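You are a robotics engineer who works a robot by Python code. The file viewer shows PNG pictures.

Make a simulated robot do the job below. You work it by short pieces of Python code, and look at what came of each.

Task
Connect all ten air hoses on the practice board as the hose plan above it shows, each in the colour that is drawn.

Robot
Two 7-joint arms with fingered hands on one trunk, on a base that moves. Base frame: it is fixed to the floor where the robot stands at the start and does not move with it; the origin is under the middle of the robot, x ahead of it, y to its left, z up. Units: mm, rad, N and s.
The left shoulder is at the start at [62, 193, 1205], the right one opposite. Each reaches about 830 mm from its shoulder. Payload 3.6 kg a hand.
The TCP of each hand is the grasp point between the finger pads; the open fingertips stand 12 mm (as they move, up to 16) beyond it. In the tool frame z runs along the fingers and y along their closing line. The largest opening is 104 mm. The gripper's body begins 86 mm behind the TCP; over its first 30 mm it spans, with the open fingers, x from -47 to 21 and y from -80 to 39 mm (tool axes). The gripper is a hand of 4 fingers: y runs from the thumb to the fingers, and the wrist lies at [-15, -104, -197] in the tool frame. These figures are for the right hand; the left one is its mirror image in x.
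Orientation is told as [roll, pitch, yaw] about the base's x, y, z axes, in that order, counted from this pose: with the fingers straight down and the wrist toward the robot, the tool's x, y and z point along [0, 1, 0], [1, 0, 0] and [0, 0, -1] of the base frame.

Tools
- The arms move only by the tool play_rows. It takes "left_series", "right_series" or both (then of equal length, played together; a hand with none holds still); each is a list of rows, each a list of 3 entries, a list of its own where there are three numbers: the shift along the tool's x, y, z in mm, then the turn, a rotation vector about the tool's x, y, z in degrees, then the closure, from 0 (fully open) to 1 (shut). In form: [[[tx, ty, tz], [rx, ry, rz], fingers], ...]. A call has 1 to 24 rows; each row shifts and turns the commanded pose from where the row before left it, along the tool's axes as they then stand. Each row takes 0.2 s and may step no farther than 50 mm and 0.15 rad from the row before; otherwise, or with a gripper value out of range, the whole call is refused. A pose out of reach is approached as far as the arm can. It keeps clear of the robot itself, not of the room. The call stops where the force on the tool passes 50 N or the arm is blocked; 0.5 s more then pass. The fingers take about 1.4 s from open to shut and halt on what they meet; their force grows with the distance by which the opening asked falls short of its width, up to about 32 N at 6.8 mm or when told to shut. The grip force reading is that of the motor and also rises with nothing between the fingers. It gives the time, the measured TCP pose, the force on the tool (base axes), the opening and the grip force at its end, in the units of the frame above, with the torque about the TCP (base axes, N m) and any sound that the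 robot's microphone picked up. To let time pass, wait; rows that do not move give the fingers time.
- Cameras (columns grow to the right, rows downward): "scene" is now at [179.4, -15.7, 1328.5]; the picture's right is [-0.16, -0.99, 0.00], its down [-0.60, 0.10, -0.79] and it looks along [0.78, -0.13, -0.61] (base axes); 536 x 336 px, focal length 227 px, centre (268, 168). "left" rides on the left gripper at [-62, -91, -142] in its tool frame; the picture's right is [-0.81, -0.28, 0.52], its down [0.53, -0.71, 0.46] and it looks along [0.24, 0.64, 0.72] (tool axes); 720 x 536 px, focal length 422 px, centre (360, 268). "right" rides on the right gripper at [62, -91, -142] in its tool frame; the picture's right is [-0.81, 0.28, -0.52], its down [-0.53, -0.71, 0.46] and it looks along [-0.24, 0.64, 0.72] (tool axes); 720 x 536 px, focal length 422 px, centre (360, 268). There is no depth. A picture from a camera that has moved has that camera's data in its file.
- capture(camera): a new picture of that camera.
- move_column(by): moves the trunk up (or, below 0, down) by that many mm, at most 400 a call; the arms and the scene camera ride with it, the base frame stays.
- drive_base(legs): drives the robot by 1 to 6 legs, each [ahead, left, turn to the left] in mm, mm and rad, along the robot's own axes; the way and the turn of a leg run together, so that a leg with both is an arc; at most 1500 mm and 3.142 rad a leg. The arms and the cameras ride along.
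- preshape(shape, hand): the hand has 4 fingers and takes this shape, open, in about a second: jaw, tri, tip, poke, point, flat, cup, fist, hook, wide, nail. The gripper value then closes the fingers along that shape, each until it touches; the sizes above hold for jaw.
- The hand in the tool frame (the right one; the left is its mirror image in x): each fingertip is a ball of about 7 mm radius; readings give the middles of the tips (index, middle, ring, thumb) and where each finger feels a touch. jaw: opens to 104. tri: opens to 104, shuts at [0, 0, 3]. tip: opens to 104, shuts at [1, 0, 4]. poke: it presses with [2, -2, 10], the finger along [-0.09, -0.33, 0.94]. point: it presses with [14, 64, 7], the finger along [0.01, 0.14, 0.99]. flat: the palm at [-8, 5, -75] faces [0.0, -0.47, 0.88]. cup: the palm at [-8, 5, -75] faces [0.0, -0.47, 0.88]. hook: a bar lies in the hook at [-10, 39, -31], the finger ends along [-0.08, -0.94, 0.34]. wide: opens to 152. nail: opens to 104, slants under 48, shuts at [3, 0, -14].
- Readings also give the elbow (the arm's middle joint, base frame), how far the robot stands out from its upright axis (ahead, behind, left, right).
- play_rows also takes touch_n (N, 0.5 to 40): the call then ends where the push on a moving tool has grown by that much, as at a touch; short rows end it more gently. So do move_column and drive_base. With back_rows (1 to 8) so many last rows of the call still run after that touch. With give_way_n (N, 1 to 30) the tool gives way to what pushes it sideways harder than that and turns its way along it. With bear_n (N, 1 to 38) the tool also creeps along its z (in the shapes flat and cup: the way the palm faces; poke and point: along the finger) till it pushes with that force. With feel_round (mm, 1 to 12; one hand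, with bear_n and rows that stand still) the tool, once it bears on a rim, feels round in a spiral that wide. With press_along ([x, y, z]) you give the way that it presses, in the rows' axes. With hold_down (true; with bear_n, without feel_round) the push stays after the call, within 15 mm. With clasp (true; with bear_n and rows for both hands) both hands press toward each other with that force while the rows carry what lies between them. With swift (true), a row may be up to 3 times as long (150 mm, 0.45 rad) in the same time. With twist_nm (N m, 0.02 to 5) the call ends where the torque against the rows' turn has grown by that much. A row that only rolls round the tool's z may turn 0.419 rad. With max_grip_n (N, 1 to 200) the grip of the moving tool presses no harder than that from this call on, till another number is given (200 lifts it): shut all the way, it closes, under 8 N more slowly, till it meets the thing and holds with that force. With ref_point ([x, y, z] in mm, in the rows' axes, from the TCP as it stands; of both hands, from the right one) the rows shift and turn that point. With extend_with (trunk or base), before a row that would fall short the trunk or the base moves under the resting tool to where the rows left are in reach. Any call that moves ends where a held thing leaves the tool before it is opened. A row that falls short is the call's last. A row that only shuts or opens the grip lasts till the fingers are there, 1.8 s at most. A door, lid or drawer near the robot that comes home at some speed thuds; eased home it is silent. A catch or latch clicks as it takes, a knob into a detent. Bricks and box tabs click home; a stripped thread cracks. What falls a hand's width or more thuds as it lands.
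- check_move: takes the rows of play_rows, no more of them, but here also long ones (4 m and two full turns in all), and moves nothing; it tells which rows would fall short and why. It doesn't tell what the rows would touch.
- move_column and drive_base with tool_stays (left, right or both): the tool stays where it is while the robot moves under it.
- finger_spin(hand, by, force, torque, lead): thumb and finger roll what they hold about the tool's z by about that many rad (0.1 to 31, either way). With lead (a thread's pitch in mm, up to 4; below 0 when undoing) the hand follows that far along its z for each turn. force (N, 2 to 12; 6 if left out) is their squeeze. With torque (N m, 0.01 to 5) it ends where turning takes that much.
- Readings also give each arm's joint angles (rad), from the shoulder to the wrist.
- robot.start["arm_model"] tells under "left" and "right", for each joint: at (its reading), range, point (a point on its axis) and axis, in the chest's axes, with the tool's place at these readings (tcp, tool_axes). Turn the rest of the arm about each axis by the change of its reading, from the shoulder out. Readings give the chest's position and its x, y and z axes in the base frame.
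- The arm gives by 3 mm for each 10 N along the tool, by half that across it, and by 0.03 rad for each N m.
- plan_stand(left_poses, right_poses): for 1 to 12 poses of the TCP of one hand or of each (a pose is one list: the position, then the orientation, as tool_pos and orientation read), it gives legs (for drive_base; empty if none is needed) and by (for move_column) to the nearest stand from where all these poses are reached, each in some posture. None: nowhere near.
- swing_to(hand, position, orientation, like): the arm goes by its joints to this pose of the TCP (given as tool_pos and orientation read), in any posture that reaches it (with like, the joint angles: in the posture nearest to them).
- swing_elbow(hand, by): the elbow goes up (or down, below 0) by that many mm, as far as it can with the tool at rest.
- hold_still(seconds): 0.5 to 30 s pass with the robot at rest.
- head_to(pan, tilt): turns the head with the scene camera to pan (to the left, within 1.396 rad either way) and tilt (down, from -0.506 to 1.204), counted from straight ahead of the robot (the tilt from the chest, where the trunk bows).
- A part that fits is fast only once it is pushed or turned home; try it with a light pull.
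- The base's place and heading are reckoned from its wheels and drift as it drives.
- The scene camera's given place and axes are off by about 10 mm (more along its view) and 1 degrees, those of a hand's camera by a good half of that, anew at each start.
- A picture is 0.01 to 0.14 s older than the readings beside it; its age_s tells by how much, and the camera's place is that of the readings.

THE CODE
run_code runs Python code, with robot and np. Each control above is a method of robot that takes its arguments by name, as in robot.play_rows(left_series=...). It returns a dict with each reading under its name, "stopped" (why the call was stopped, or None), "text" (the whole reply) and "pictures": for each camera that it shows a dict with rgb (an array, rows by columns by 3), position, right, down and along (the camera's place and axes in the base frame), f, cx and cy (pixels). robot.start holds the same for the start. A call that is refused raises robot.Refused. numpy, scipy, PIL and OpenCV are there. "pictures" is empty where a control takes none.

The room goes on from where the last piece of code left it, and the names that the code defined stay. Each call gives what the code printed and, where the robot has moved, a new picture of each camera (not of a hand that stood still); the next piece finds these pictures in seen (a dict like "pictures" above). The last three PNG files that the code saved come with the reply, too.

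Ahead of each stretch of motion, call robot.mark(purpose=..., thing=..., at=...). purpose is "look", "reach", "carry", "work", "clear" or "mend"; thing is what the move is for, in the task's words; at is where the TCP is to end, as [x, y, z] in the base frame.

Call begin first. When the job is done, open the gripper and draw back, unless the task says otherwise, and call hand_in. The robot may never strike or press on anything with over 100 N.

Request:
begin()

```text
The code runs in /workdir/runs/start0.
time_s: 0.0
left_tool_pos: [431.9, 178.7, 1017.6]
left_orientation: [0.002, -0.002, 0.001]
left_contact_force: [-0.3, -0.8, -0.2]
left_moment: [0.01, 0.03, 0.0]
left_grip_width: 103.8
left_gripper_force: 0.0
left_shape: jaw
left_fingertips: [[-6.0, 57.9, 2.8], [11.0, 58.6, 3.7], [28.2, 60.0, 0.1], [0.3, -58.9, 1.8]]
left_joint angles: [1.038, 0.66, -0.365, 2.423, 0.663, -2.009, 0.796]
left_elbow: [231.3, 374.4, 1010.6]
right_tool_pos: [397.9, -139.1, 934.5]
right_orientation: [-0.002, -0.001, 0.001]
right_contact_force: [-0.4, -0.2, 0.5]
right_moment: [0.0, 0.02, -0.01]
right_grip_width: 103.7
right_gripper_force: 0.0
right_shape: jaw
right_fingertips: [[5.4, 57.4, 3.0], [-11.1, 59.0, 3.6], [-27.9, 59.0, -0.4], [0.5, -58.9, 1.5]]
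right_joint angles: [0.574, 0.162, -0.244, 2.505, 0.023, -1.976, 0.302]
right_elbow: [131.6, -232.5, 902.2]
trunk travel left (down, up): [-436.0, 100.0]
robot x, y, heading: [-0.8, 2.0, -0.003]
stands out: [509.0, 260.0, 449.0, 295.0]
chest position: [44.1, 0.6, 1213.3]
chest axes: [[0.9074, 0.0, -0.4204], [0.0, 1.0, 0.0], [0.4204, 0.0, 0.9074]]
head pan, tilt: [-0.161, 0.66]
at 0 s; pictures: scene, right, left
```

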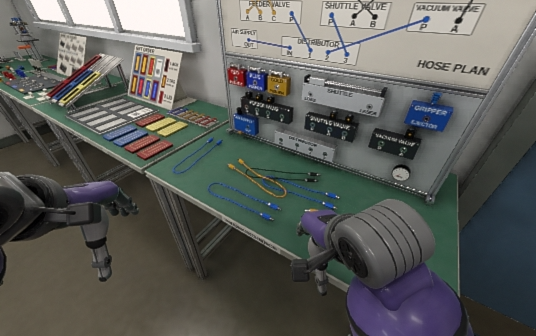

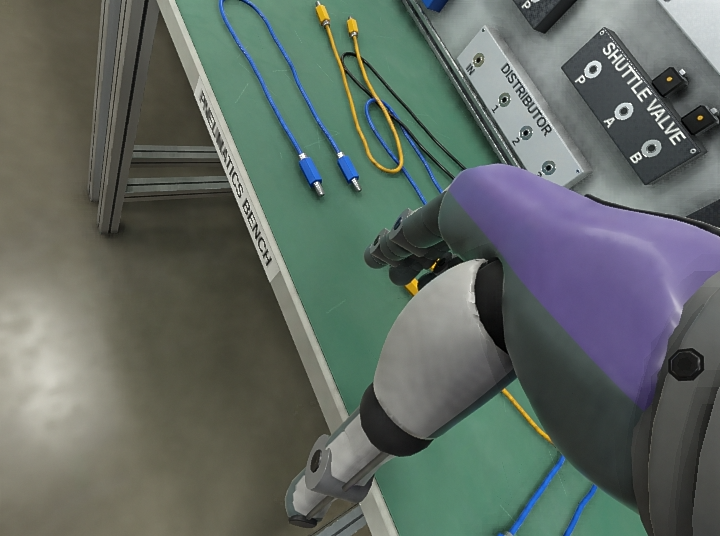

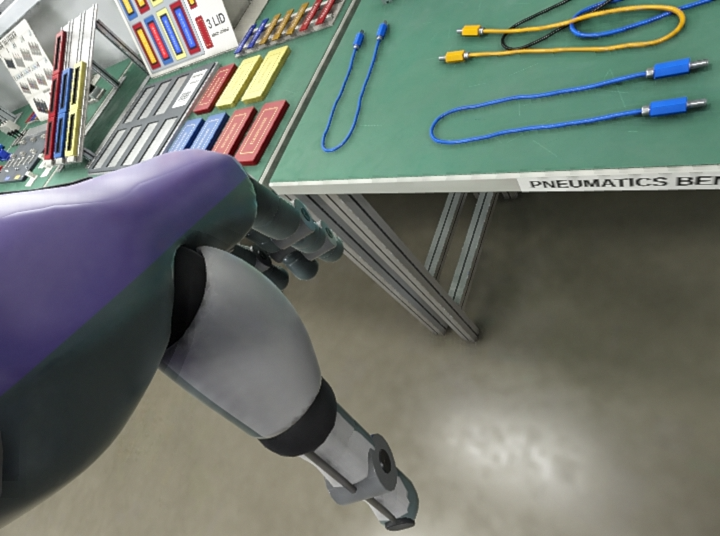

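```python
import numpy as np, cv2, json, os
from PIL import Image
print(os.getcwd())
print(robot.start.keys())
for k,v in robot.start.items():
    if k not in ('pictures','text'): print(k, v)
print([m for m in dir(robot) if not m.startswith('_')])
p=robot.start['pictures']['scene']
print({k:v for k,v in p.items() if k!='rgb'})
def save(img,name,scale=2,crop=None):
    if crop is not None:
        x0,y0,x1,y1=crop; img=img[y0:y1,x0:x1]
    im=cv2.resize(np.ascontiguousarray(img),None,fx=scale,fy=scale,interpolation=cv2.INTER_CUBIC)
    Image.fromarray(im).save(name)
save(p['rgb'],'a.png',3)
```

```text
/workdir/runs/start0
dict_keys(['stopped', 'text', 'time_s', 'left_tool_pos', 'left_orientation', 'left_contact_force', 'left_moment', 'left_grip_width', 'left_gripper_force', 'left_shape', 'left_fingertips', 'left_joint angles', 'left_elbow', 'right_tool_pos', 'right_orientation', 'right_contact_force', 'right_moment', 'right_grip_width', 'right_gripper_force', 'right_shape', 'right_fingertips', 'right_joint angles', 'right_elbow', 'trunk travel left (down, up)', 'robot x, y, heading', 'stands out', 'chest position', 'chest axes', 'head pan, tilt', 'pictures', 'arm_model'])
stopped None
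time_s 0.0
left_tool_pos [431.9, 178.7, 1017.6]
left_orientation [0.002, -0.002, 0.001]
left_contact_force [-0.3, -0.8, -0.2]
left_moment [0.01, 0.03, 0.0]
left_grip_width 103.8
left_gripper_force 0.0
left_shape jaw
left_fingertips [[-6.0, 57.9, 2.8], [11.0, 58.6, 3.7], [28.2, 60.0, 0.1], [0.3, -58.9, 1.8]]
left_joint angles [1.038, 0.66, -0.365, 2.423, 0.663, -2.009, 0.796]
left_elbow [231.3, 374.4, 1010.6]
right_tool_pos [397.9, -139.1, 934.5]
right_orientation [-0.002, -0.001, 0.001]
right_contact_force [-0.4, -0.2, 0.5]
right_moment [0.0, 0.02, -0.01]
right_grip_width 103.7
right_gripper_force 0.0
right_shape jaw
right_fingertips [[5.4, 57.4, 3.0], [-11.1, 59.0, 3.6], [-27.9, 59.0, -0.4], [0.5, -58.9, 1.5]]
right_joint angles [0.574, 0.162, -0.244, 2.505, 0.023, -1.976, 0.302]
right_elbow [131.6, -232.5, 902.2]
trunk travel left (down, up) [-436.0, 100.0]
robot x, y, heading [-0.8, 2.0, -0.003]
stands out [509.0, 260.0, 449.0, 295.0]
chest position [44.1, 0.6, 1213.3]
chest axes [[0.9074, 0.0, -0.4204], [0.0, 1.0, 0.0], [0.4204, 0.0, 0.9074]]
head pan, tilt [-0.161, 0.66]
arm_model {'left': {'at': [1.03812, 0.66008, -0.36495, 2.42322, 0.66323, -2.00957, 0.79622], 'range': [[-1.15192, 2.96706], [-0.40143, 2.56563], [-2.56563, 2.56563], [0.03491, 2.51327], [-2.86234, 2.86234], [-2.00713, 2.00713], [-3.00197, 3.00197]], 'point': [[20.0, 124.6, 0.0], [20.0, 192.6, 0.0], [83.7, 250.0, -37.6], [251.7, 375.7, -104.9], [272.3, 321.6, -27.5], [257.4, 194.9, 121.1], [305.9, 194.9, 95.1]], 'axis': [[0.0, -1.0, 0.0], [0.5078, 0.0, 0.8615], [-0.6806, -0.6131, 0.4012], [0.3122, -0.738, -0.5983], [0.0761, 0.6472, -0.7586], [-0.3371, -0.6993, -0.6304], [-0.8818, -0.0001, 0.4716]], 'slides': [False, False, False, False, False, False, False], 'tcp': [435.1, 179.9, -14.0], 'tool_axes':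 [[0.0, 1.0, 0.0002], [0.9073, -0.0001, 0.4204], [0.4204, 0.0002, -0.9073]]}, 'right': {'at': [0.57474, 0.16319, -0.24452, 2.50437, 0.02269, -1.97624, 0.30124], 'range': [[-1.15192, 2.96706], [-0.40143, 2.56563], [-2.56563, 2.56563], [0.03491, 2.51327], [-2.86234, 2.86234], [-2.00713, 2.00713], [-3.00197, 3.00197]], 'point': [[20.0, -124.6, 0.0], [20.0, -192.6, 0.0], [70.2, -207.8, -77.5], [211.7, -236.3, -244.0], [246.7, -208.4, -158.3], [259.6, -155.0, 29.7], [308.1, -155.0, 3.7]], 'axis': [[0.0, -1.0, 0.0], [-0.8393, 0.0, -0.5436], [0.5364, -0.1624, -0.8282], [0.1176, -0.9574, 0.2639], [0.0661, 0.2726, 0.9598], [0.14, -0.955, 0.2616], [0.8818, 0.0, -0.4717]], 'slides': [False, False, False, False, False, False, False], 'tcp': [437.3, -140.0, -105.4], 'tool_axes': [[0.0, 1.0, 0.0], [0.9074, 0.0, 0.4204], [0.4204, 0.0, -0.9074]]}}
['Refused', 'start']
{'position': array([ 179.4,  -15.7, 1328.5]), 'right': array([-0.1598, -0.9871,  0.    ]), 'down': array([-0.6047,  0.0979, -0.7904]), 'along': array([ 0.7802, -0.1263, -0.6126]), 'f': 226.6, 'cx': 268.0, 'cy': 168.0, 'age_s': 0.028}
at 0 s; pictures: a.png
```

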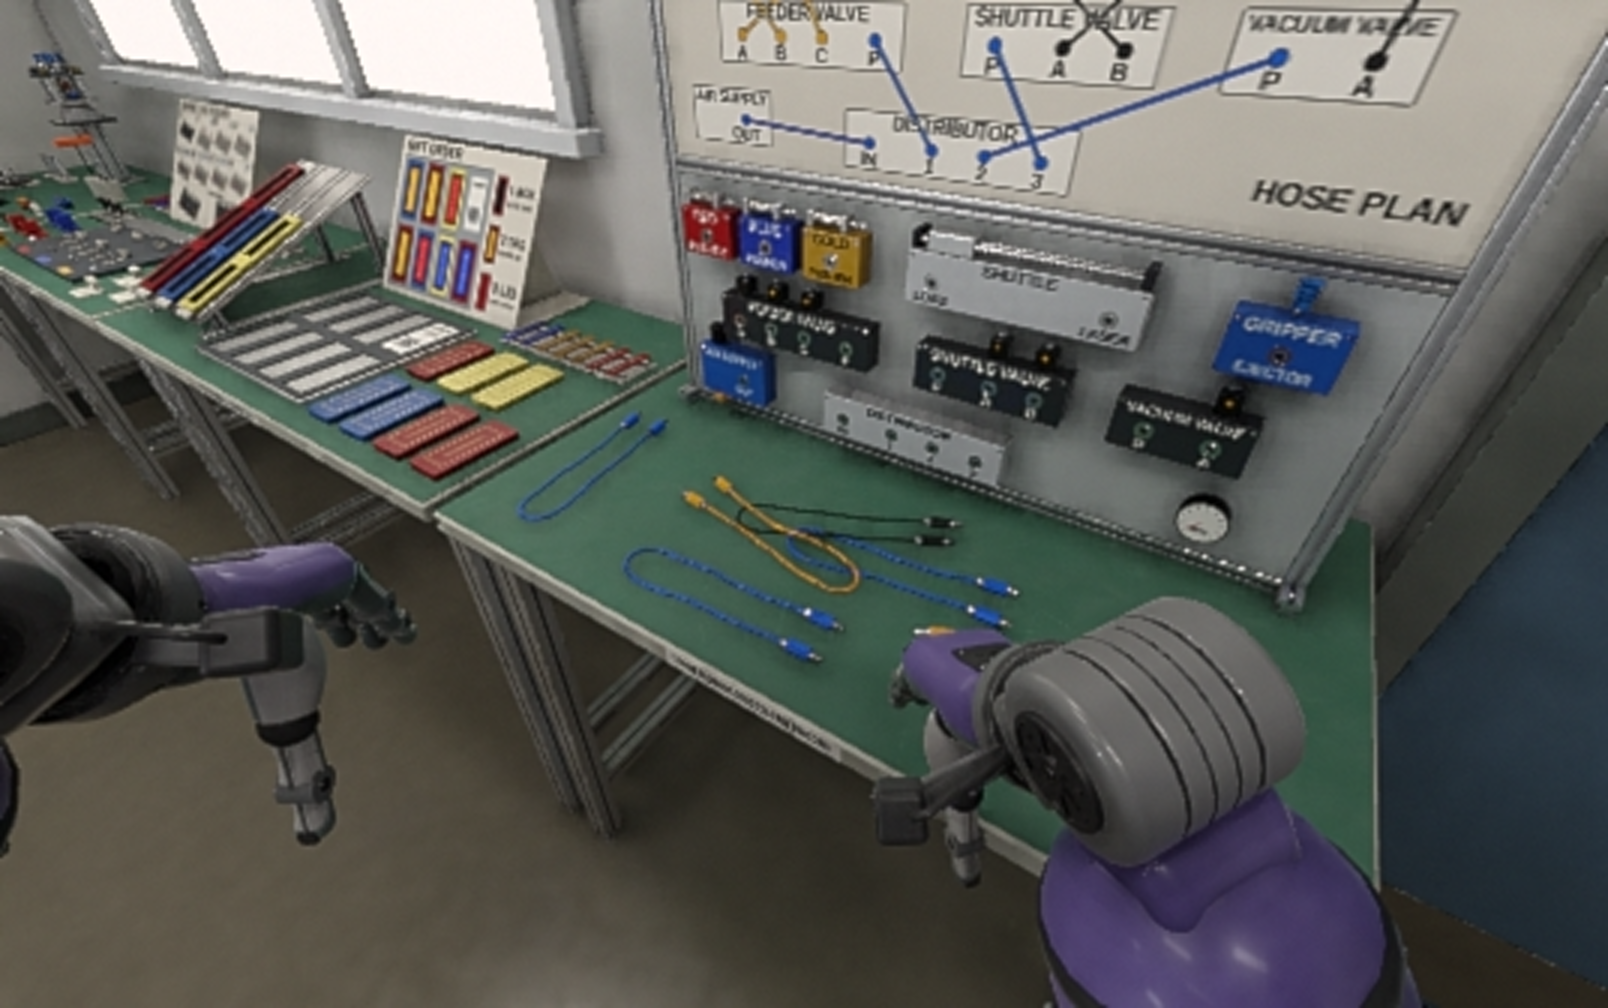

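```python
def ray(p,u,v):
    d=np.array(p['along'])+np.array(p['right'])*(u-p['cx'])/p['f']+np.array(p['down'])*(v-p['cy'])/p['f']
    return np.array(p['position'],float), d/np.linalg.norm(d)
def tri(obs):
    A=np.zeros((3,3));b=np.zeros(3);rs=[]
    for p,u,v in obs:
        o,d=ray(p,u,v);M=np.eye(3)-np.outer(d,d);A+=M;b+=M@o;rs.append((o,M))
    x=np.linalg.solve(A,b)
    return x,[round(float(np.linalg.norm(M@(x-o))),1) for o,M in rs]
def proj(p,X):
    d=np.array(X,float)-np.array(p['position']);z=d@np.array(p['along'])
    return np.array([p['cx']+p['f']*(d@np.array(p['right']))/z,p['cy']+p['f']*(d@np.array(p['down']))/z])
def onplane(p,u,v,n,c):
    o,d=ray(p,u,v);n=np.array(n,float);return o+d*(c-n@o)/(n@d)
def onz(p,u,v,z): return onplane(p,u,v,[0,0,1],z)
np.set_printoptions(precision=1,suppress=True,linewidth=160)
S=robot.start['pictures'];s,r,l=S['scene'],S['right'],S['left']
print(tri([(s,840/3,627/3),(r,357,188),(l,708,65)]))
print(tri([(s,820/3,658/3),(r,320,192),(l,706,103)]))
print('dist IN',tri([(s,843/3,420/3),(r,480,61)]))
print('dist 3',tri([(s,975/3,463/3),(r,548,167)]))
print('sv P',tri([(s,937/3,378/3),(r,593,69)]))
print('sv B',tri([(s,1033/3,401/3),(r,652,148)]))
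print('corner',tri([(s,437/3,515/3),(l,272,183)]))
robot.mark(purpose='look',thing='hose plan',at=[398,-139,934])
R=robot.head_to(pan=-0.35,tilt=0.1)
print(R['text'])
p=robot.capture(camera='scene')['pictures']['scene'];plan0=p
save(p['rgb'],'a.png',3)
```

```text
(array([ 624.3, -130.7,  814.6]), [7.4, 5.6, 1.9])
(array([ 591.3, -103.1,  813.1]), [5.9, 4.5, 1.7])
dist IN (array([ 943.9, -199.3,  863.1]), [7.2, 7.2])
dist 3 (array([ 807.1, -329.4,  869.6]), [5.5, 5.5])
sv P (array([ 841.6, -281.8,  968.9]), [6.1, 6.1])
sv B (array([ 769.4, -364.8,  970.1]), [6.5, 6.5])
corner (array([822.9, 291.5, 859.5]), [0.9, 0.9])
time_s: 1.4
left_tool_pos: [431.9, 178.7, 1017.6]
left_orientation: [0.002, -0.002, 0.001]
left_contact_force: [1.0, 0.0, -0.4]
left_moment: [0.02, 0.0, -0.01]
left_grip_width: 103.8
left_gripper_force: 0.0
left_shape: jaw
left_fingertips: [[-6.0, 57.9, 2.8], [11.0, 58.6, 3.7], [28.2, 60.0, 0.1], [0.3, -58.9, 1.8]]
left_joint angles: [1.038, 0.66, -0.365, 2.423, 0.663, -2.009, 0.796]
left_elbow: [231.3, 374.4, 1010.6]
right_tool_pos: [397.9, -139.1, 934.5]
right_orientation: [-0.002, -0.001, 0.001]
right_contact_force: [-0.3, -0.6, 0.0]
right_moment: [-0.05, 0.0, 0.01]
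right_grip_width: 103.7
right_gripper_force: 0.0
right_shape: jaw
right_fingertips: [[5.4, 57.4, 3.0], [-11.1, 59.0, 3.6], [-27.9, 59.0, -0.4], [0.5, -58.9, 1.5]]
right_joint angles: [0.574, 0.162, -0.244, 2.505, 0.023, -1.976, 0.302]
right_elbow: [131.6, -232.5, 902.2]
trunk travel left (down, up): [-436.0, 100.0]
robot x, y, heading: [-0.8, 2.0, -0.003]
stands out: [509.0, 260.0, 449.0, 295.0]
chest position: [44.1, 0.6, 1213.3]
chest axes: [[0.9074, 0.0, -0.4204], [0.0, 1.0, 0.0], [0.4204, 0.0, 0.9074]]
head pan, tilt: [-0.349, 0.099]
at 1 s; pictures: scene, a.png
```

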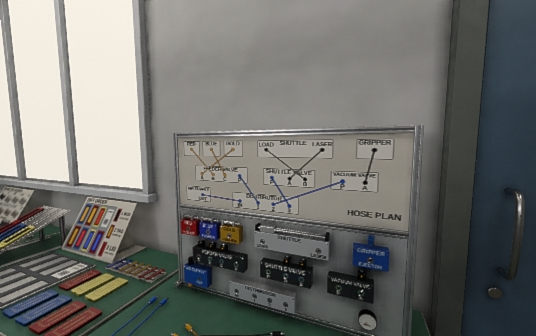

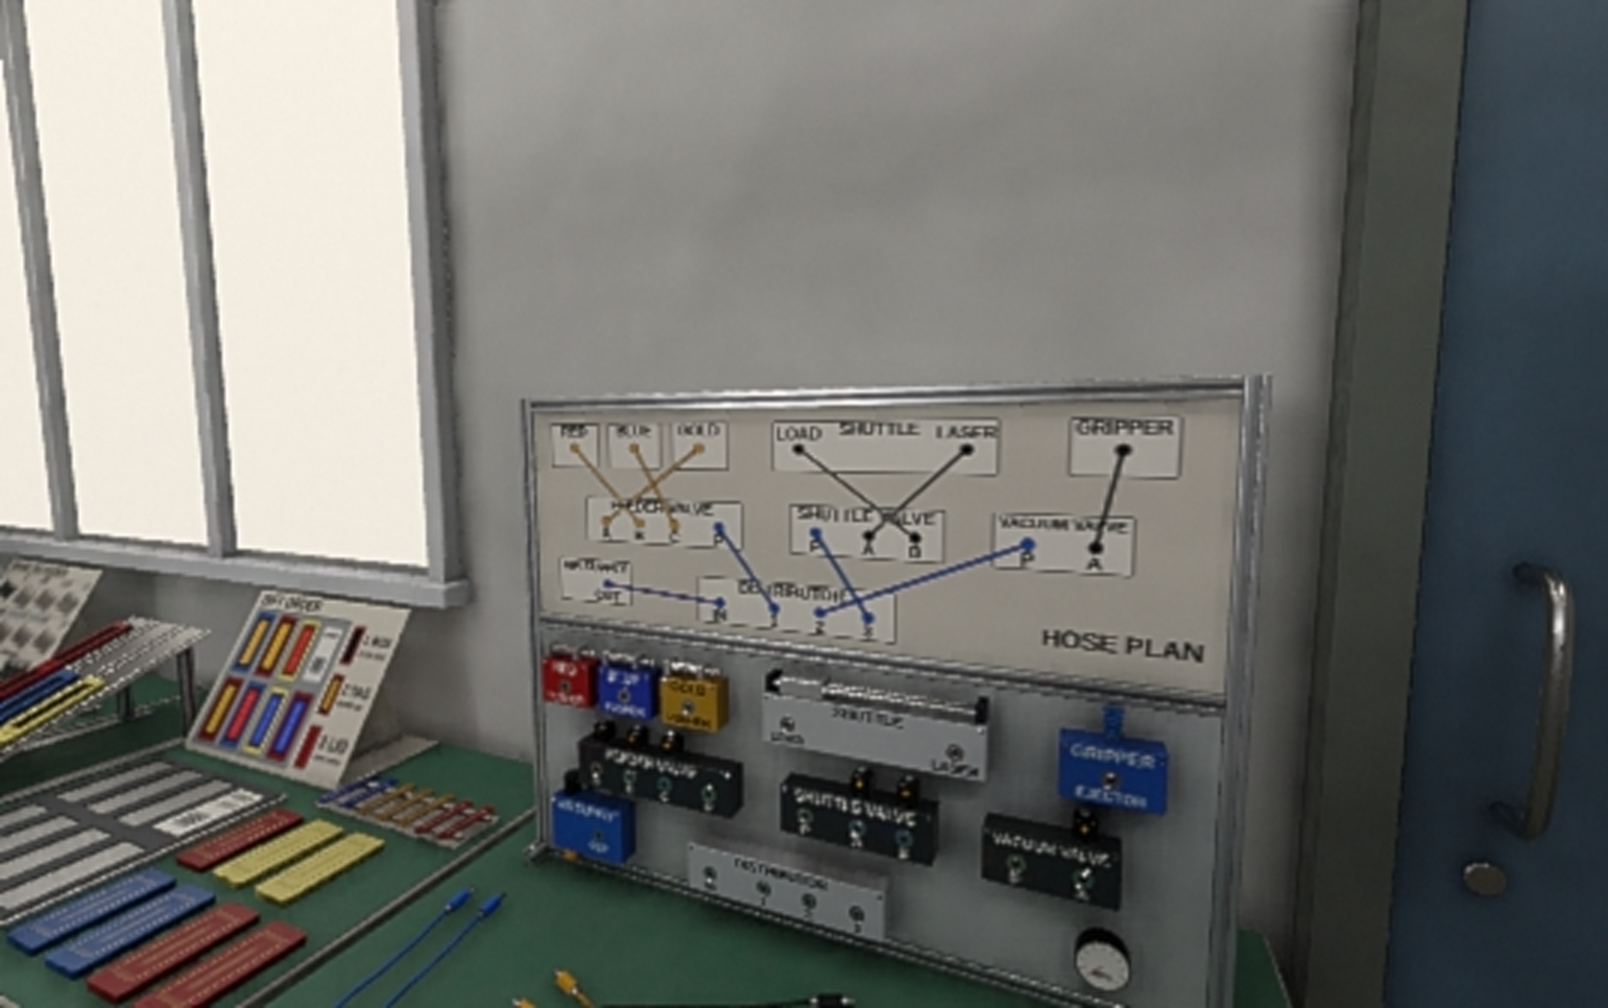

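```python
def cap(cam,n=1):
    ps=[robot.capture(camera=cam)['pictures'][cam] for i in range(n)]
    p=dict(ps[-1]);p['rgb']=np.mean([q['rgb'].astype(float) for q in ps],0).round().astype(np.uint8);return p
plan0=cap('scene',6)
save(plan0['rgb'],'a.png',6,(170,120,430,230))
save(plan0['rgb'],'b.png',6,(170,205,430,336))
print({k:v for k,v in plan0.items() if k!='rgb'})
```

```text
{'position': array([ 182.8,  -36.7, 1387.5]), 'right': array([-0.3, -0.9,  0. ]), 'down': array([-0.1,  0. , -1. ]), 'along': array([ 0.9, -0.3, -0.1]), 'f': 226.6, 'cx': 268.0, 'cy': 168.0, 'age_s': 0.029}
at 1 s; pictures: a.png, b.png
```

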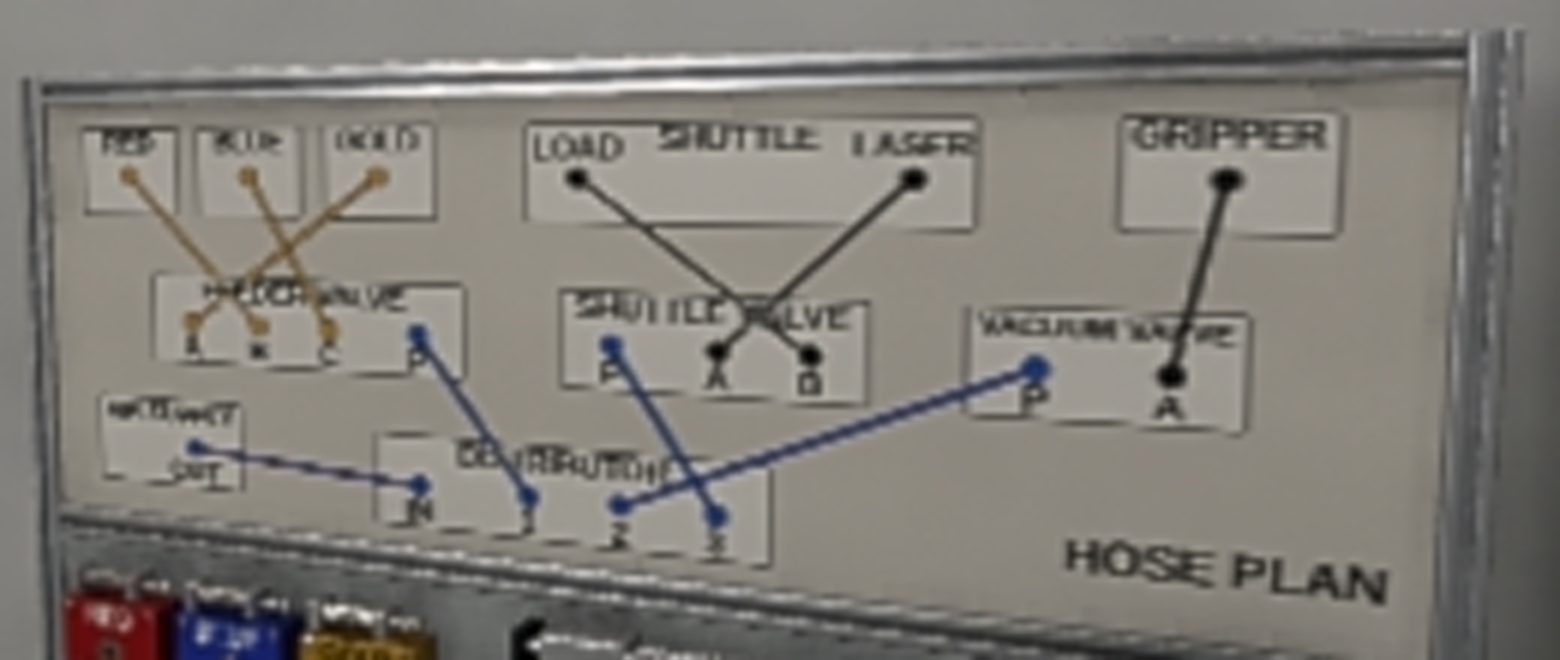

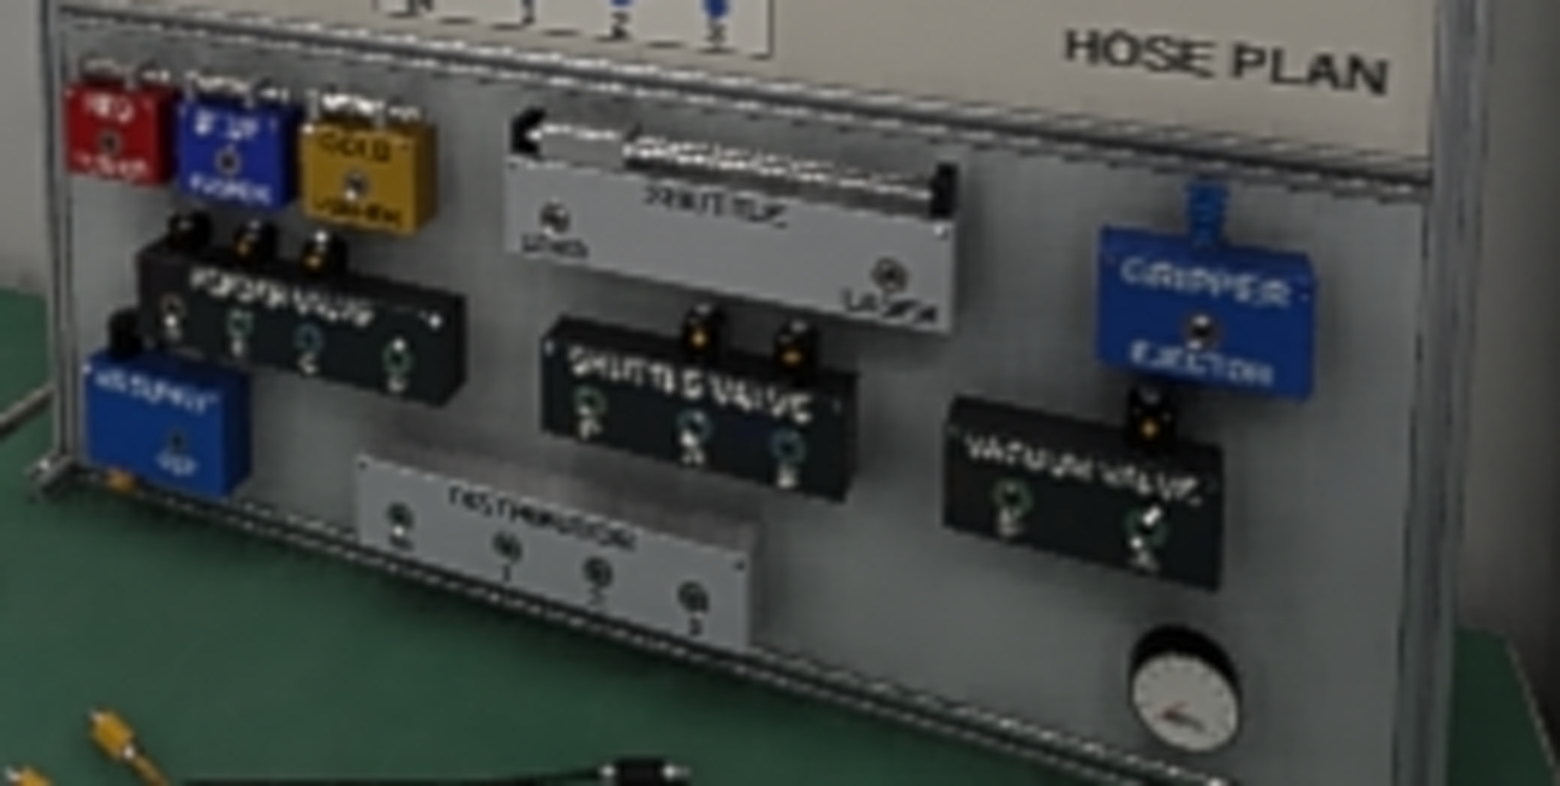

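```python
np.set_printoptions(precision=3,suppress=True,linewidth=160)
for z in (800,810):
    print('z',z)
    for nm,(u,v) in dict(c=(437,515),e1=(667,652),e2=(880,775),e3=(1045,868),rb=(1365,520),rf=(1380,885),bl=(690,398),br=(1290,605)).items():
        print(nm,onz(s,u/3,v/3,z))
    for (u,v) in [(165,0),(393,530),(272,268)]: print('r',onz(r,u,v,z))
    for (u,v) in [(272,181),(520,172),(718,162)]: print('l',onz(l,u,v,z))
for nm,a,b in [('IN',(843,420),(709,874)),('3',(975,463),(857,913)),('grip',(1279,355),(1110,780)),('red',(708,232),(564,686)),('laser',(1108,320),(955,752))]:
    print(nm,tri([(s,a[0]/3,a[1]/3),(plan0,b[0]/3,b[1]/3)]))
save(r['rgb'],'a.png',2);save(l['rgb'],'b.png',2)
```

```text
z 800
c [903.362 329.246 800.   ]
e1 [637.905  47.574 800.   ]
e2 [ 476.366 -128.288  800.   ]
e3 [ 383.367 -231.944  800.   ]
rb [ 710.32  -801.574  800.   ]
rf [ 332.55  -470.212  800.   ]
bl [1152.786   10.185  800.   ]
br [ 596.473 -607.484  800.   ]
r [699.75  111.778 800.   ]
r [ 367.29  -260.656  800.   ]
r [ 497.969 -103.922  800.   ]
l [924.843 326.379 800.   ]
l [650.583  37.739 800.   ]
l [544.131 -78.383 800.   ]
z 810
c [889.664 322.719 810.   ]
e1 [629.229  46.376 810.   ]
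e2 [ 470.747 -126.157  810.   ]
e3 [ 379.508 -227.852  810.   ]
rb [ 700.275 -786.704  810.   ]
rf [ 329.652 -461.612  810.   ]
bl [1134.368    9.695  810.   ]
br [ 588.581 -596.287  810.   ]
r [685.372 104.855 810.   ]
r [ 364.985 -254.056  810.   ]
r [ 490.918 -103.013  810.   ]
l [908.587 320.564 810.   ]
l [641.981  39.979 810.   ]
l [538.501 -72.902 810.   ]
IN (array([ 955.814, -194.872,  855.712]), [0.1, 0.1])
3 (array([ 853.61 , -346.29 ,  837.852]), [0.2, 0.2])
grip (array([ 654.492, -512.605, 1067.838]), [0.2, 0.2])
red (array([1021.757,  -36.651, 1089.583]), [0.1, 0.1])
laser (array([ 770.028, -418.515, 1058.379]), [0.4, 0.4])
at 1 s; pictures: a.png, b.png
```

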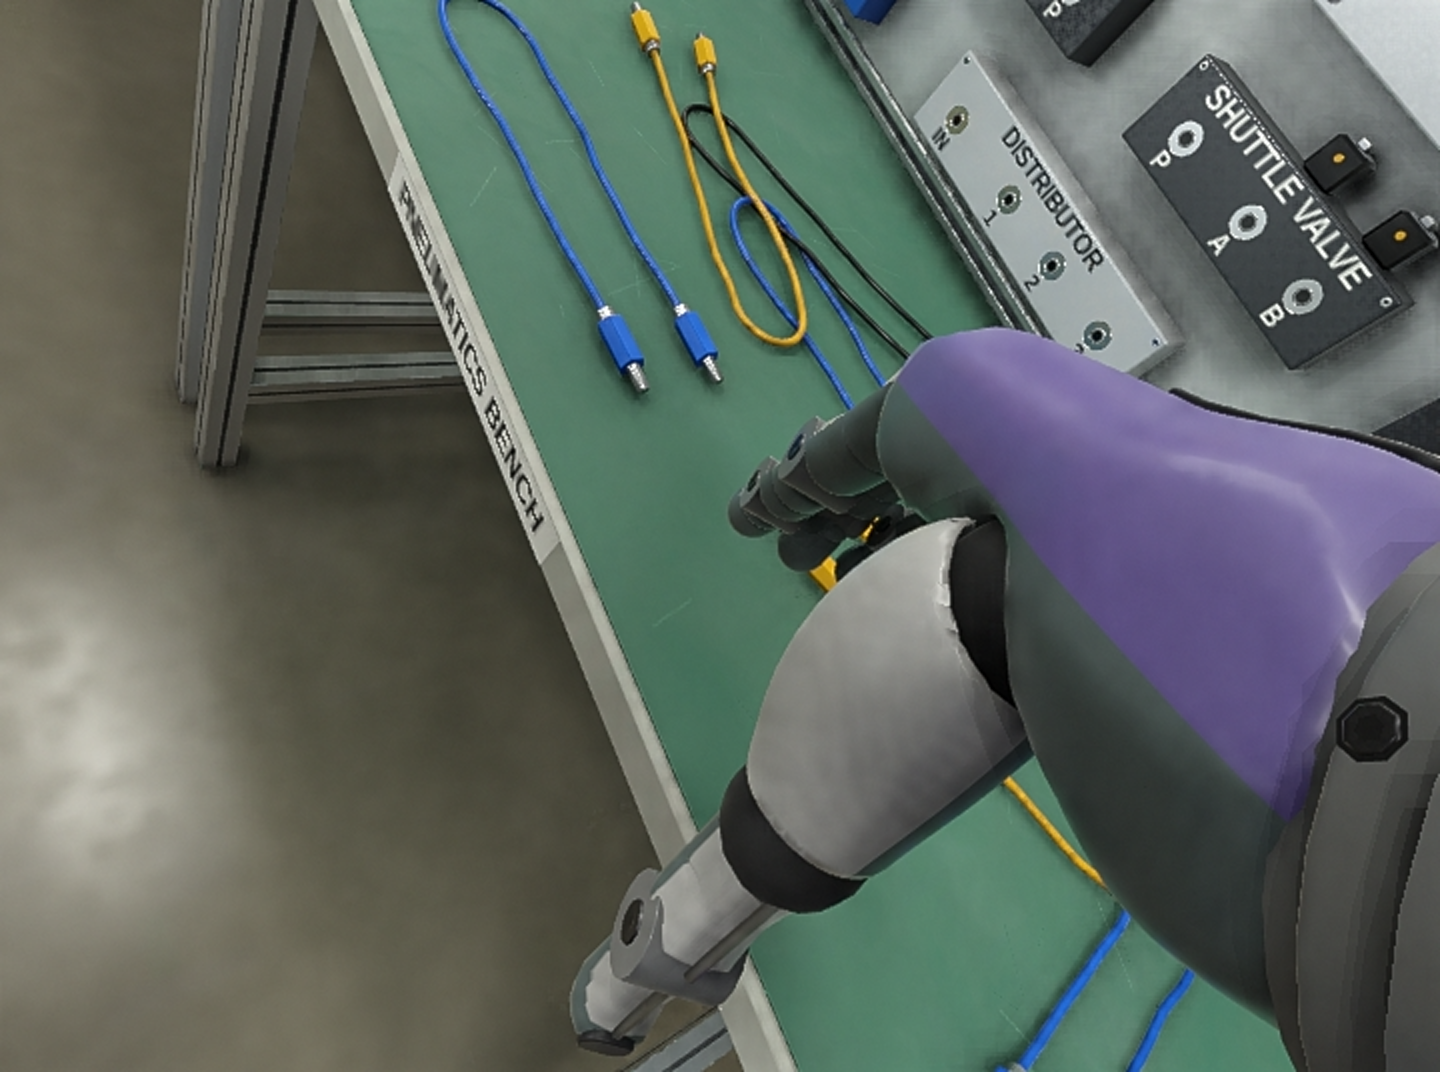

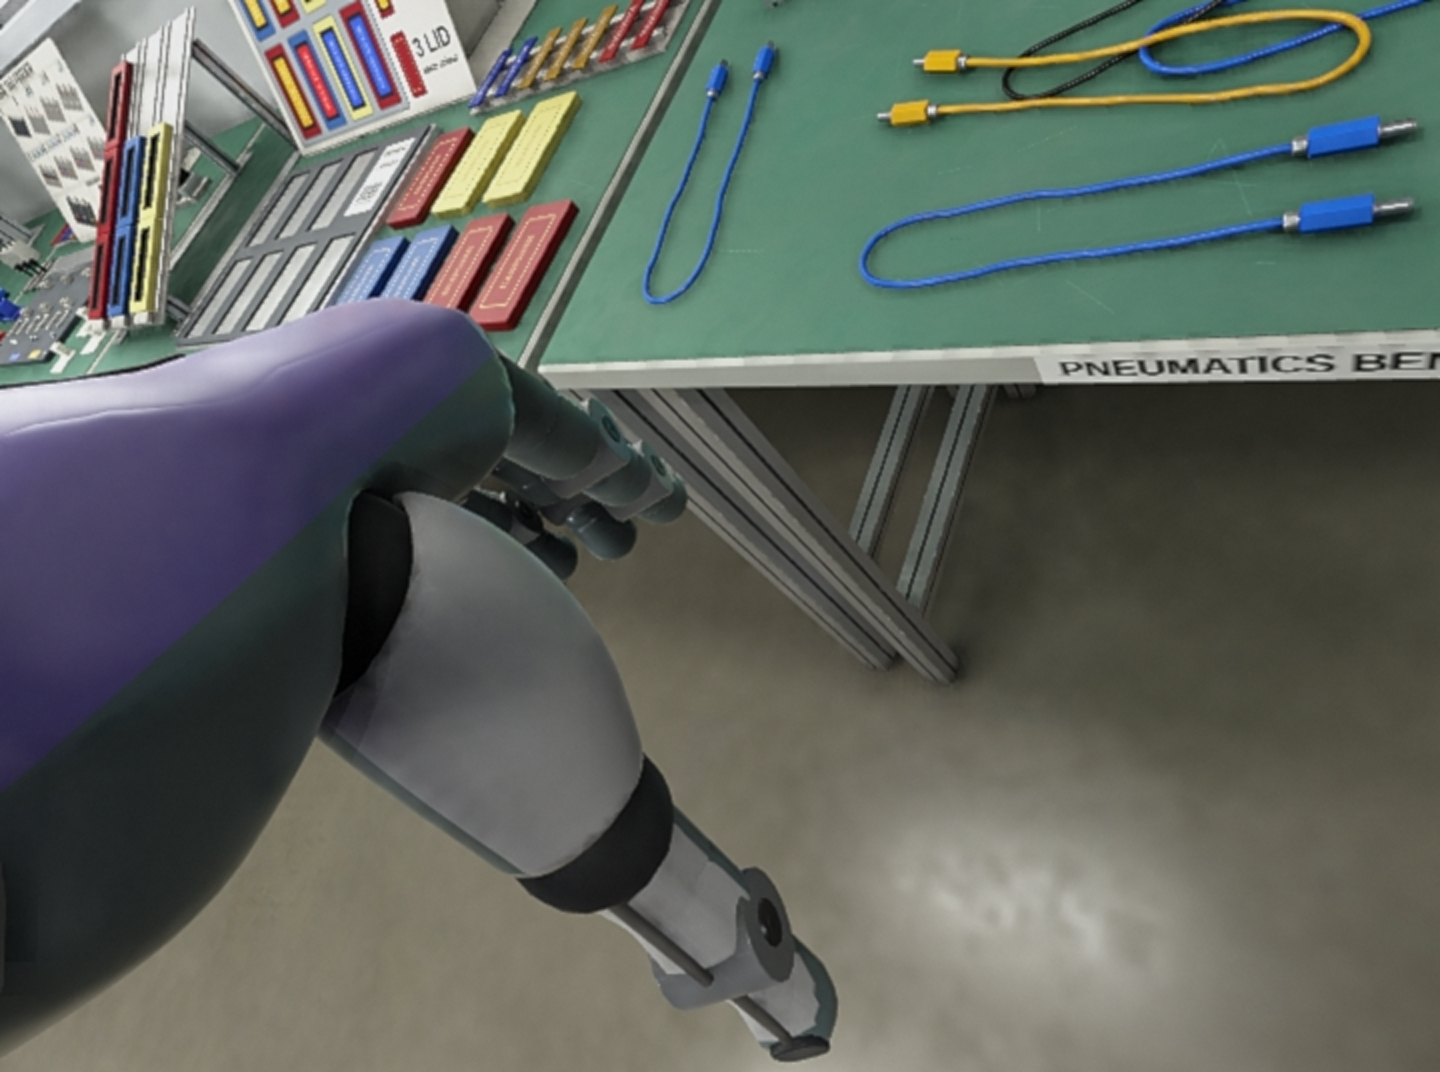

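```python
from scipy.spatial.transform import Rotation as Rot
from scipy.optimize import least_squares
R0=np.array([[0,1,0],[1,0,0],[0,0,-1.]]).T
def o2R(o): return Rot.from_euler('xyz',o).as_matrix()@R0
def R2o(R): return Rot.from_matrix(R@R0.T).as_euler('xyz')
AM=robot.start['arm_model']
def fk(h,q,pts=False):
    m=AM[h];R=np.eye(3);t=np.zeros(3);P=[];A=[]
    for i in range(7):
        a=np.array(m['axis'][i]);a=a/np.linalg.norm(a);p=np.array(m['point'][i])
        P.append(R@p+t);A.append(R@a)
        th=q[i]-m['at'][i];K=np.array([[0,-a[2],a[1]],[a[2],0,-a[0]],[-a[1],a[0],0]])
        Ri=np.eye(3)+np.sin(th)*K+(1-np.cos(th))*K@K
        t=R@(p-Ri@p)+t;R=R@Ri
    x=R@np.array(m['tcp'])+t;Rt=R@np.array(m['tool_axes']).T
    return (x,Rt,np.array(P),np.array(A)) if pts else (x,Rt)
C0=np.array(robot.start['chest position']);CA=np.array(robot.start['chest axes']).T
for h in ('left','right'):
    x,Rt,P,A=fk(h,robot.start[h+'_joint angles'],True);print(C0+CA@x,R2o(CA@Rt),(C0+P@CA.T).round(0))
def ik(h,x,R,q0,Cp,Ca,it=60,qref=None):
    rg=np.array(AM[h]['range']);q=np.array(q0,float);xt=Ca.T@(x-Cp);Rt=Ca.T@R
    mid=rg.mean(1);half=(rg[:,1]-rg[:,0])/2
    for k in range(it):
        xx,RR,P,A=fk(h,q,True)
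        e=np.r_[(xt-xx)/300,Rot.from_matrix(Rt@RR.T).as_rotvec()]
        J=np.vstack([np.cross(A,xx-P).T/300,A.T])
        Ji=J.T@np.linalg.inv(J@J.T+1e-3*np.eye(6))
        u=(q-mid)/half
        g=-0.3*u**5 if qref is None else 0.3*(np.array(qref)-q)-0.3*u**9
        dq=Ji@e+(np.eye(7)-Ji@J)@g*(k<it-8)
        dq*=min(1,0.4/(np.abs(dq).max()+1e-9));q=np.clip(q+dq,rg[:,0],rg[:,1])
    xx,RR,P,A=fk(h,q,True)
    return q,np.linalg.norm(xt-xx),np.linalg.norm(Rot.from_matrix(Rt@RR.T).as_rotvec()),np.minimum(q-rg[:,0],rg[:,1]-q).min(),Cp+Ca@P[3]
def graspR(h,d,th):
    # d: nozzle direction (horizontal), th: tilt of the fingers from the vertical toward d
    d=np.array(d,float);d/=np.linalg.norm(d);up=np.array([0,0,1.]);up=up-d*(up@d);up/=np.linalg.norm(up)
    z=np.sin(th)*d-np.cos(th)*up;x=np.cos(th)*d+np.sin(th)*up
    if h=='left':x=-x
    return np.array([x,np.cross(z,x),z]).T
Nb=np.array([0.733,-0.68,0]);Lb=np.array([0.68,0.733,0]);Z=np.array([0,0,1.])
for nn in (790,900,1000,1100):
    pose=list(Nb*nn+Lb*380+Z*950)+list(R2o(graspR('right',Nb,0.7)))
    pose2=list(Nb*nn+Lb*380+Z*950)+list(R2o(graspR('left',Nb,0.7)))
    try:
        a=robot.plan_stand(right_poses=[[float(v) for v in pose]],left_poses=[[float(v) for v in pose2]]);print(nn,a['text'] if a else a)
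    except Exception as e: print(nn,e)
```

```text
[ 433.129  180.44  1017.652] [ 0. -0. -0.] [[  62.  125. 1205.]
 [  62.  193. 1205.]
 [ 104.  251. 1144.]
 [ 228.  376. 1012.]
 [ 280.  322. 1074.]
 [ 329.  195. 1215.]
 [ 362.  195. 1171.]]
[ 396.439 -139.05   933.863] [ 0.002 -0.    -0.001] [[  62. -124. 1205.]
 [  62. -192. 1205.]
 [  75. -207. 1113.]
 [ 133. -235.  903.]
 [ 201. -208.  966.]
 [ 292. -154. 1131.]
 [ 325. -154. 1087.]]
790 legs: [[300.0, -75.0, 0.0]]
by: -100.0
900 legs: [[375.0, -75.0, 0.0], [0.0, 0.0, -0.262]]
by: -200.0
1000 legs: [[525.0, -75.0, 0.0], [0.0, 0.0, -0.524]]
by: 0.0
1100 legs: [[525.0, -75.0, 0.0], [0.0, 0.0, -0.524]]
by: 0.0
at 1 s; pictures: scene
```

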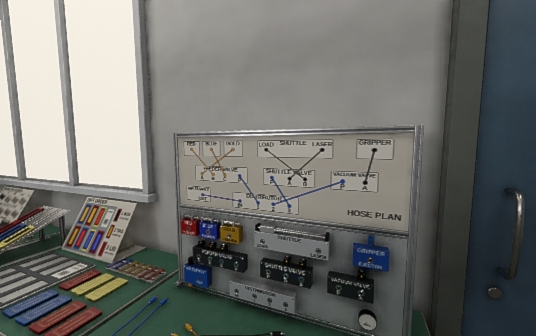

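```python
# work in bench frame: X=n, Y=l
def chest(n,l,dz,yaw=0):
    Ry=Rot.from_euler('z',yaw).as_matrix()
    return np.array([n,l,0])+Ry@np.array([44.9,-1.3,1213.3+dz]),Ry@CA
rng=np.random.default_rng(0)
def best_ik(h,x,R,Cp,Ca,n=4):
    rg=np.array(AM[h]['range']);best=None
    for k in range(n):
        q0=np.array(AM[h]['at']) if k==0 else rg[:,0]+(rg[:,1]-rg[:,0])*rng.uniform(.2,.8,7)
        q,e,a,m,el=ik(h,np.array(x,float),R,q0,Cp,Ca,it=40)
        sc=m-e/10-a*10
        if best is None or sc>best[0]:best=(sc,q,e,a,m,el)
        if e<1 and m>0.25: break
    return best
import time;t=time.time()
for n0,dz in [(130,0),(130,-100),(190,0),(190,-100)]:
  Cp,Ca=chest(n0,400,dz)
  for th in (0.5,0.8):
    print('stand',n0,dz,'tilt',th)
    for z in (865,1080):
        print('  z',z,[ (l_,round(float(best_ik('right',[790,l_,z],graspR('right',[1,0,0],th),Cp,Ca)[0]),2)) for l_ in (80,200,300,400,500,600,720)])
print(time.time()-t)
```

```text
stand 130 0 tilt 0.5
  z 865 [(80, 0.43), (200, 0.32), (300, 0.21), (400, -0.1), (500, -14.4), (600, -32.06), (720, -48.11)]
  z 1080 [(80, 0.28), (200, 0.16), (300, 0.06), (400, 0.01), (500, -15.45), (600, -30.15), (720, -44.75)]
stand 130 0 tilt 0.8
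  z 865 [(80, 0.45), (200, 0.35), (300, 0.3), (400, 0.16), (500, -14.05), (600, -27.4), (720, -47.85)]
  z 1080 [(80, 0.38), (200, 0.25), (300, 0.35), (400, 0.06), (500, -7.13), (600, -33.86), (720, -45.13)]
stand 130 -100 tilt 0.5
  z 865 [(80, 0.37), (200, 0.26), (300, 0.17), (400, 0.06), (500, -15.83), (600, -31.36), (720, -41.39)]
  z 1080 [(80, 0.32), (200, 0.26), (300, -0.09), (400, -0.64), (500, -10.6), (600, -27.72), (720, -44.3)]
stand 130 -100 tilt 0.8
  z 865 [(80, 0.45), (200, 0.33), (300, 0.24), (400, 0.26), (500, -12.94), (600, -26.56), (720, -47.42)]
  z 1080 [(80, 0.31), (200, 0.31), (300, 0.09), (400, 0.01), (500, -11.85), (600, -26.06), (720, -43.83)]
stand 190 0 tilt 0.5
  z 865 [(80, 0.42), (200, 0.29), (300, 0.19), (400, 0.27), (500, -13.54), (600, -23.29), (720, -46.75)]
  z 1080 [(80, 0.21), (200, 0.27), (300, -0.41), (400, 0.23), (500, -2.97), (600, -33.52), (720, -36.76)]
stand 190 0 tilt 0.8
  z 865 [(80, 0.46), (200, 0.35), (300, 0.24), (400, 0.26), (500, -8.28), (600, -37.67), (720, -44.58)]
  z 1080 [(80, 0.33), (200, 0.2), (300, 0.27), (400, -0.24), (500, -1.89), (600, -19.03), (720, -53.98)]
stand 190 -100 tilt 0.5
  z 865 [(80, 0.32), (200, 0.2), (300, 0.1), (400, 0.02), (500, -4.25), (600, -35.39), (720, -43.31)]
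  z 1080 [(80, 0.14), (200, 0.03), (300, -5.55), (400, -11.62), (500, -11.3), (600, -32.79), (720, -36.6)]
stand 190 -100 tilt 0.8
  z 865 [(80, 0.43), (200, 0.3), (300, 0.29), (400, 0.29), (500, -5.18), (600, -19.01), (720, -49.21)]
  z 1080 [(80, 0.26), (200, 0.12), (300, 0.02), (400, -4.99), (500, -6.49), (600, -17.75), (720, -49.12)]
14.261256217956543
at 1 s; pictures: none, as the robot has not moved
```

```python
def arc(dx,dy,phi):
    if abs(phi)<1e-4: return [float(dx),float(dy),0.0]
    M=np.array([[np.sin(phi),-(1-np.cos(phi))],[1-np.cos(phi),np.sin(phi)]])/phi
    a,b=np.linalg.solve(M,[dx,dy]);return [float(a),float(b),float(phi)]
tgt=Nb*120+Lb*380
leg=arc(tgt[0]+0.8,tgt[1]-2,-0.745);print(leg)
Rz=Rot.from_euler('z',-0.748).as_matrix()
robot.mark(purpose='reach',thing='air hoses on the bench',at=[float(v) for v in tgt+Rz@np.array([398,-139,934])])
R=robot.drive_base(legs=[leg]);print(R['text'])
R=robot.head_to(pan=0.0,tilt=0.8)
s1=cap('scene',4);save(s1['rgb'],'a.png',3)
r1=cap('right',2);l1=cap('left',2)
```

```text
[258.33745351638834, 315.15619589089965, -0.745]
time_s: 4.8
left_tool_pos: [785.6, 25.9, 1017.6]
left_orientation: [0.001, -0.001, -0.77]
left_contact_force: [-0.7, -0.6, 0.0]
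left_moment: [0.0, -0.01, 0.01]
left_grip_width: 103.8
left_gripper_force: 0.0
left_shape: jaw
left_fingertips: [[-6.0, 57.9, 2.8], [11.0, 58.6, 3.7], [28.2, 60.0, 0.1], [0.3, -58.9, 1.8]]
left_joint angles: [1.038, 0.66, -0.365, 2.423, 0.663, -2.011, 0.796]
left_elbow: [775.4, 307.7, 1013.1]
right_tool_pos: [537.4, -178.3, 934.5]
right_orientation: [0.0, 0.0, -0.77]
right_contact_force: [-0.7, 0.0, 0.2]
right_moment: [-0.03, -0.01, 0.0]
right_grip_width: 103.7
right_gripper_force: 0.1
right_shape: jaw
right_fingertips: [[5.4, 57.4, 3.0], [-11.1, 59.0, 3.6], [-27.9, 59.0, -0.4], [0.5, -58.9, 1.5]]
right_joint angles: [0.574, 0.162, -0.244, 2.505, 0.023, -1.976, 0.302]
right_elbow: [281.7, -67.3, 903.2]
trunk travel left (down, up): [-436.0, 100.0]
robot x, y, heading: [350.5, 200.5, -0.768]
stands out: [508.0, 260.0, 448.0, 296.0]
chest position: [380.1, 166.1, 1215.1]
chest axes: [[0.6522, -0.6311, -0.4199], [0.6954, 0.7186, 0.0002], [0.3016, -0.2922, 0.9076]]
head pan, tilt: [-0.349, 0.099]
at 6 s; pictures: scene, right, left, a.png
```

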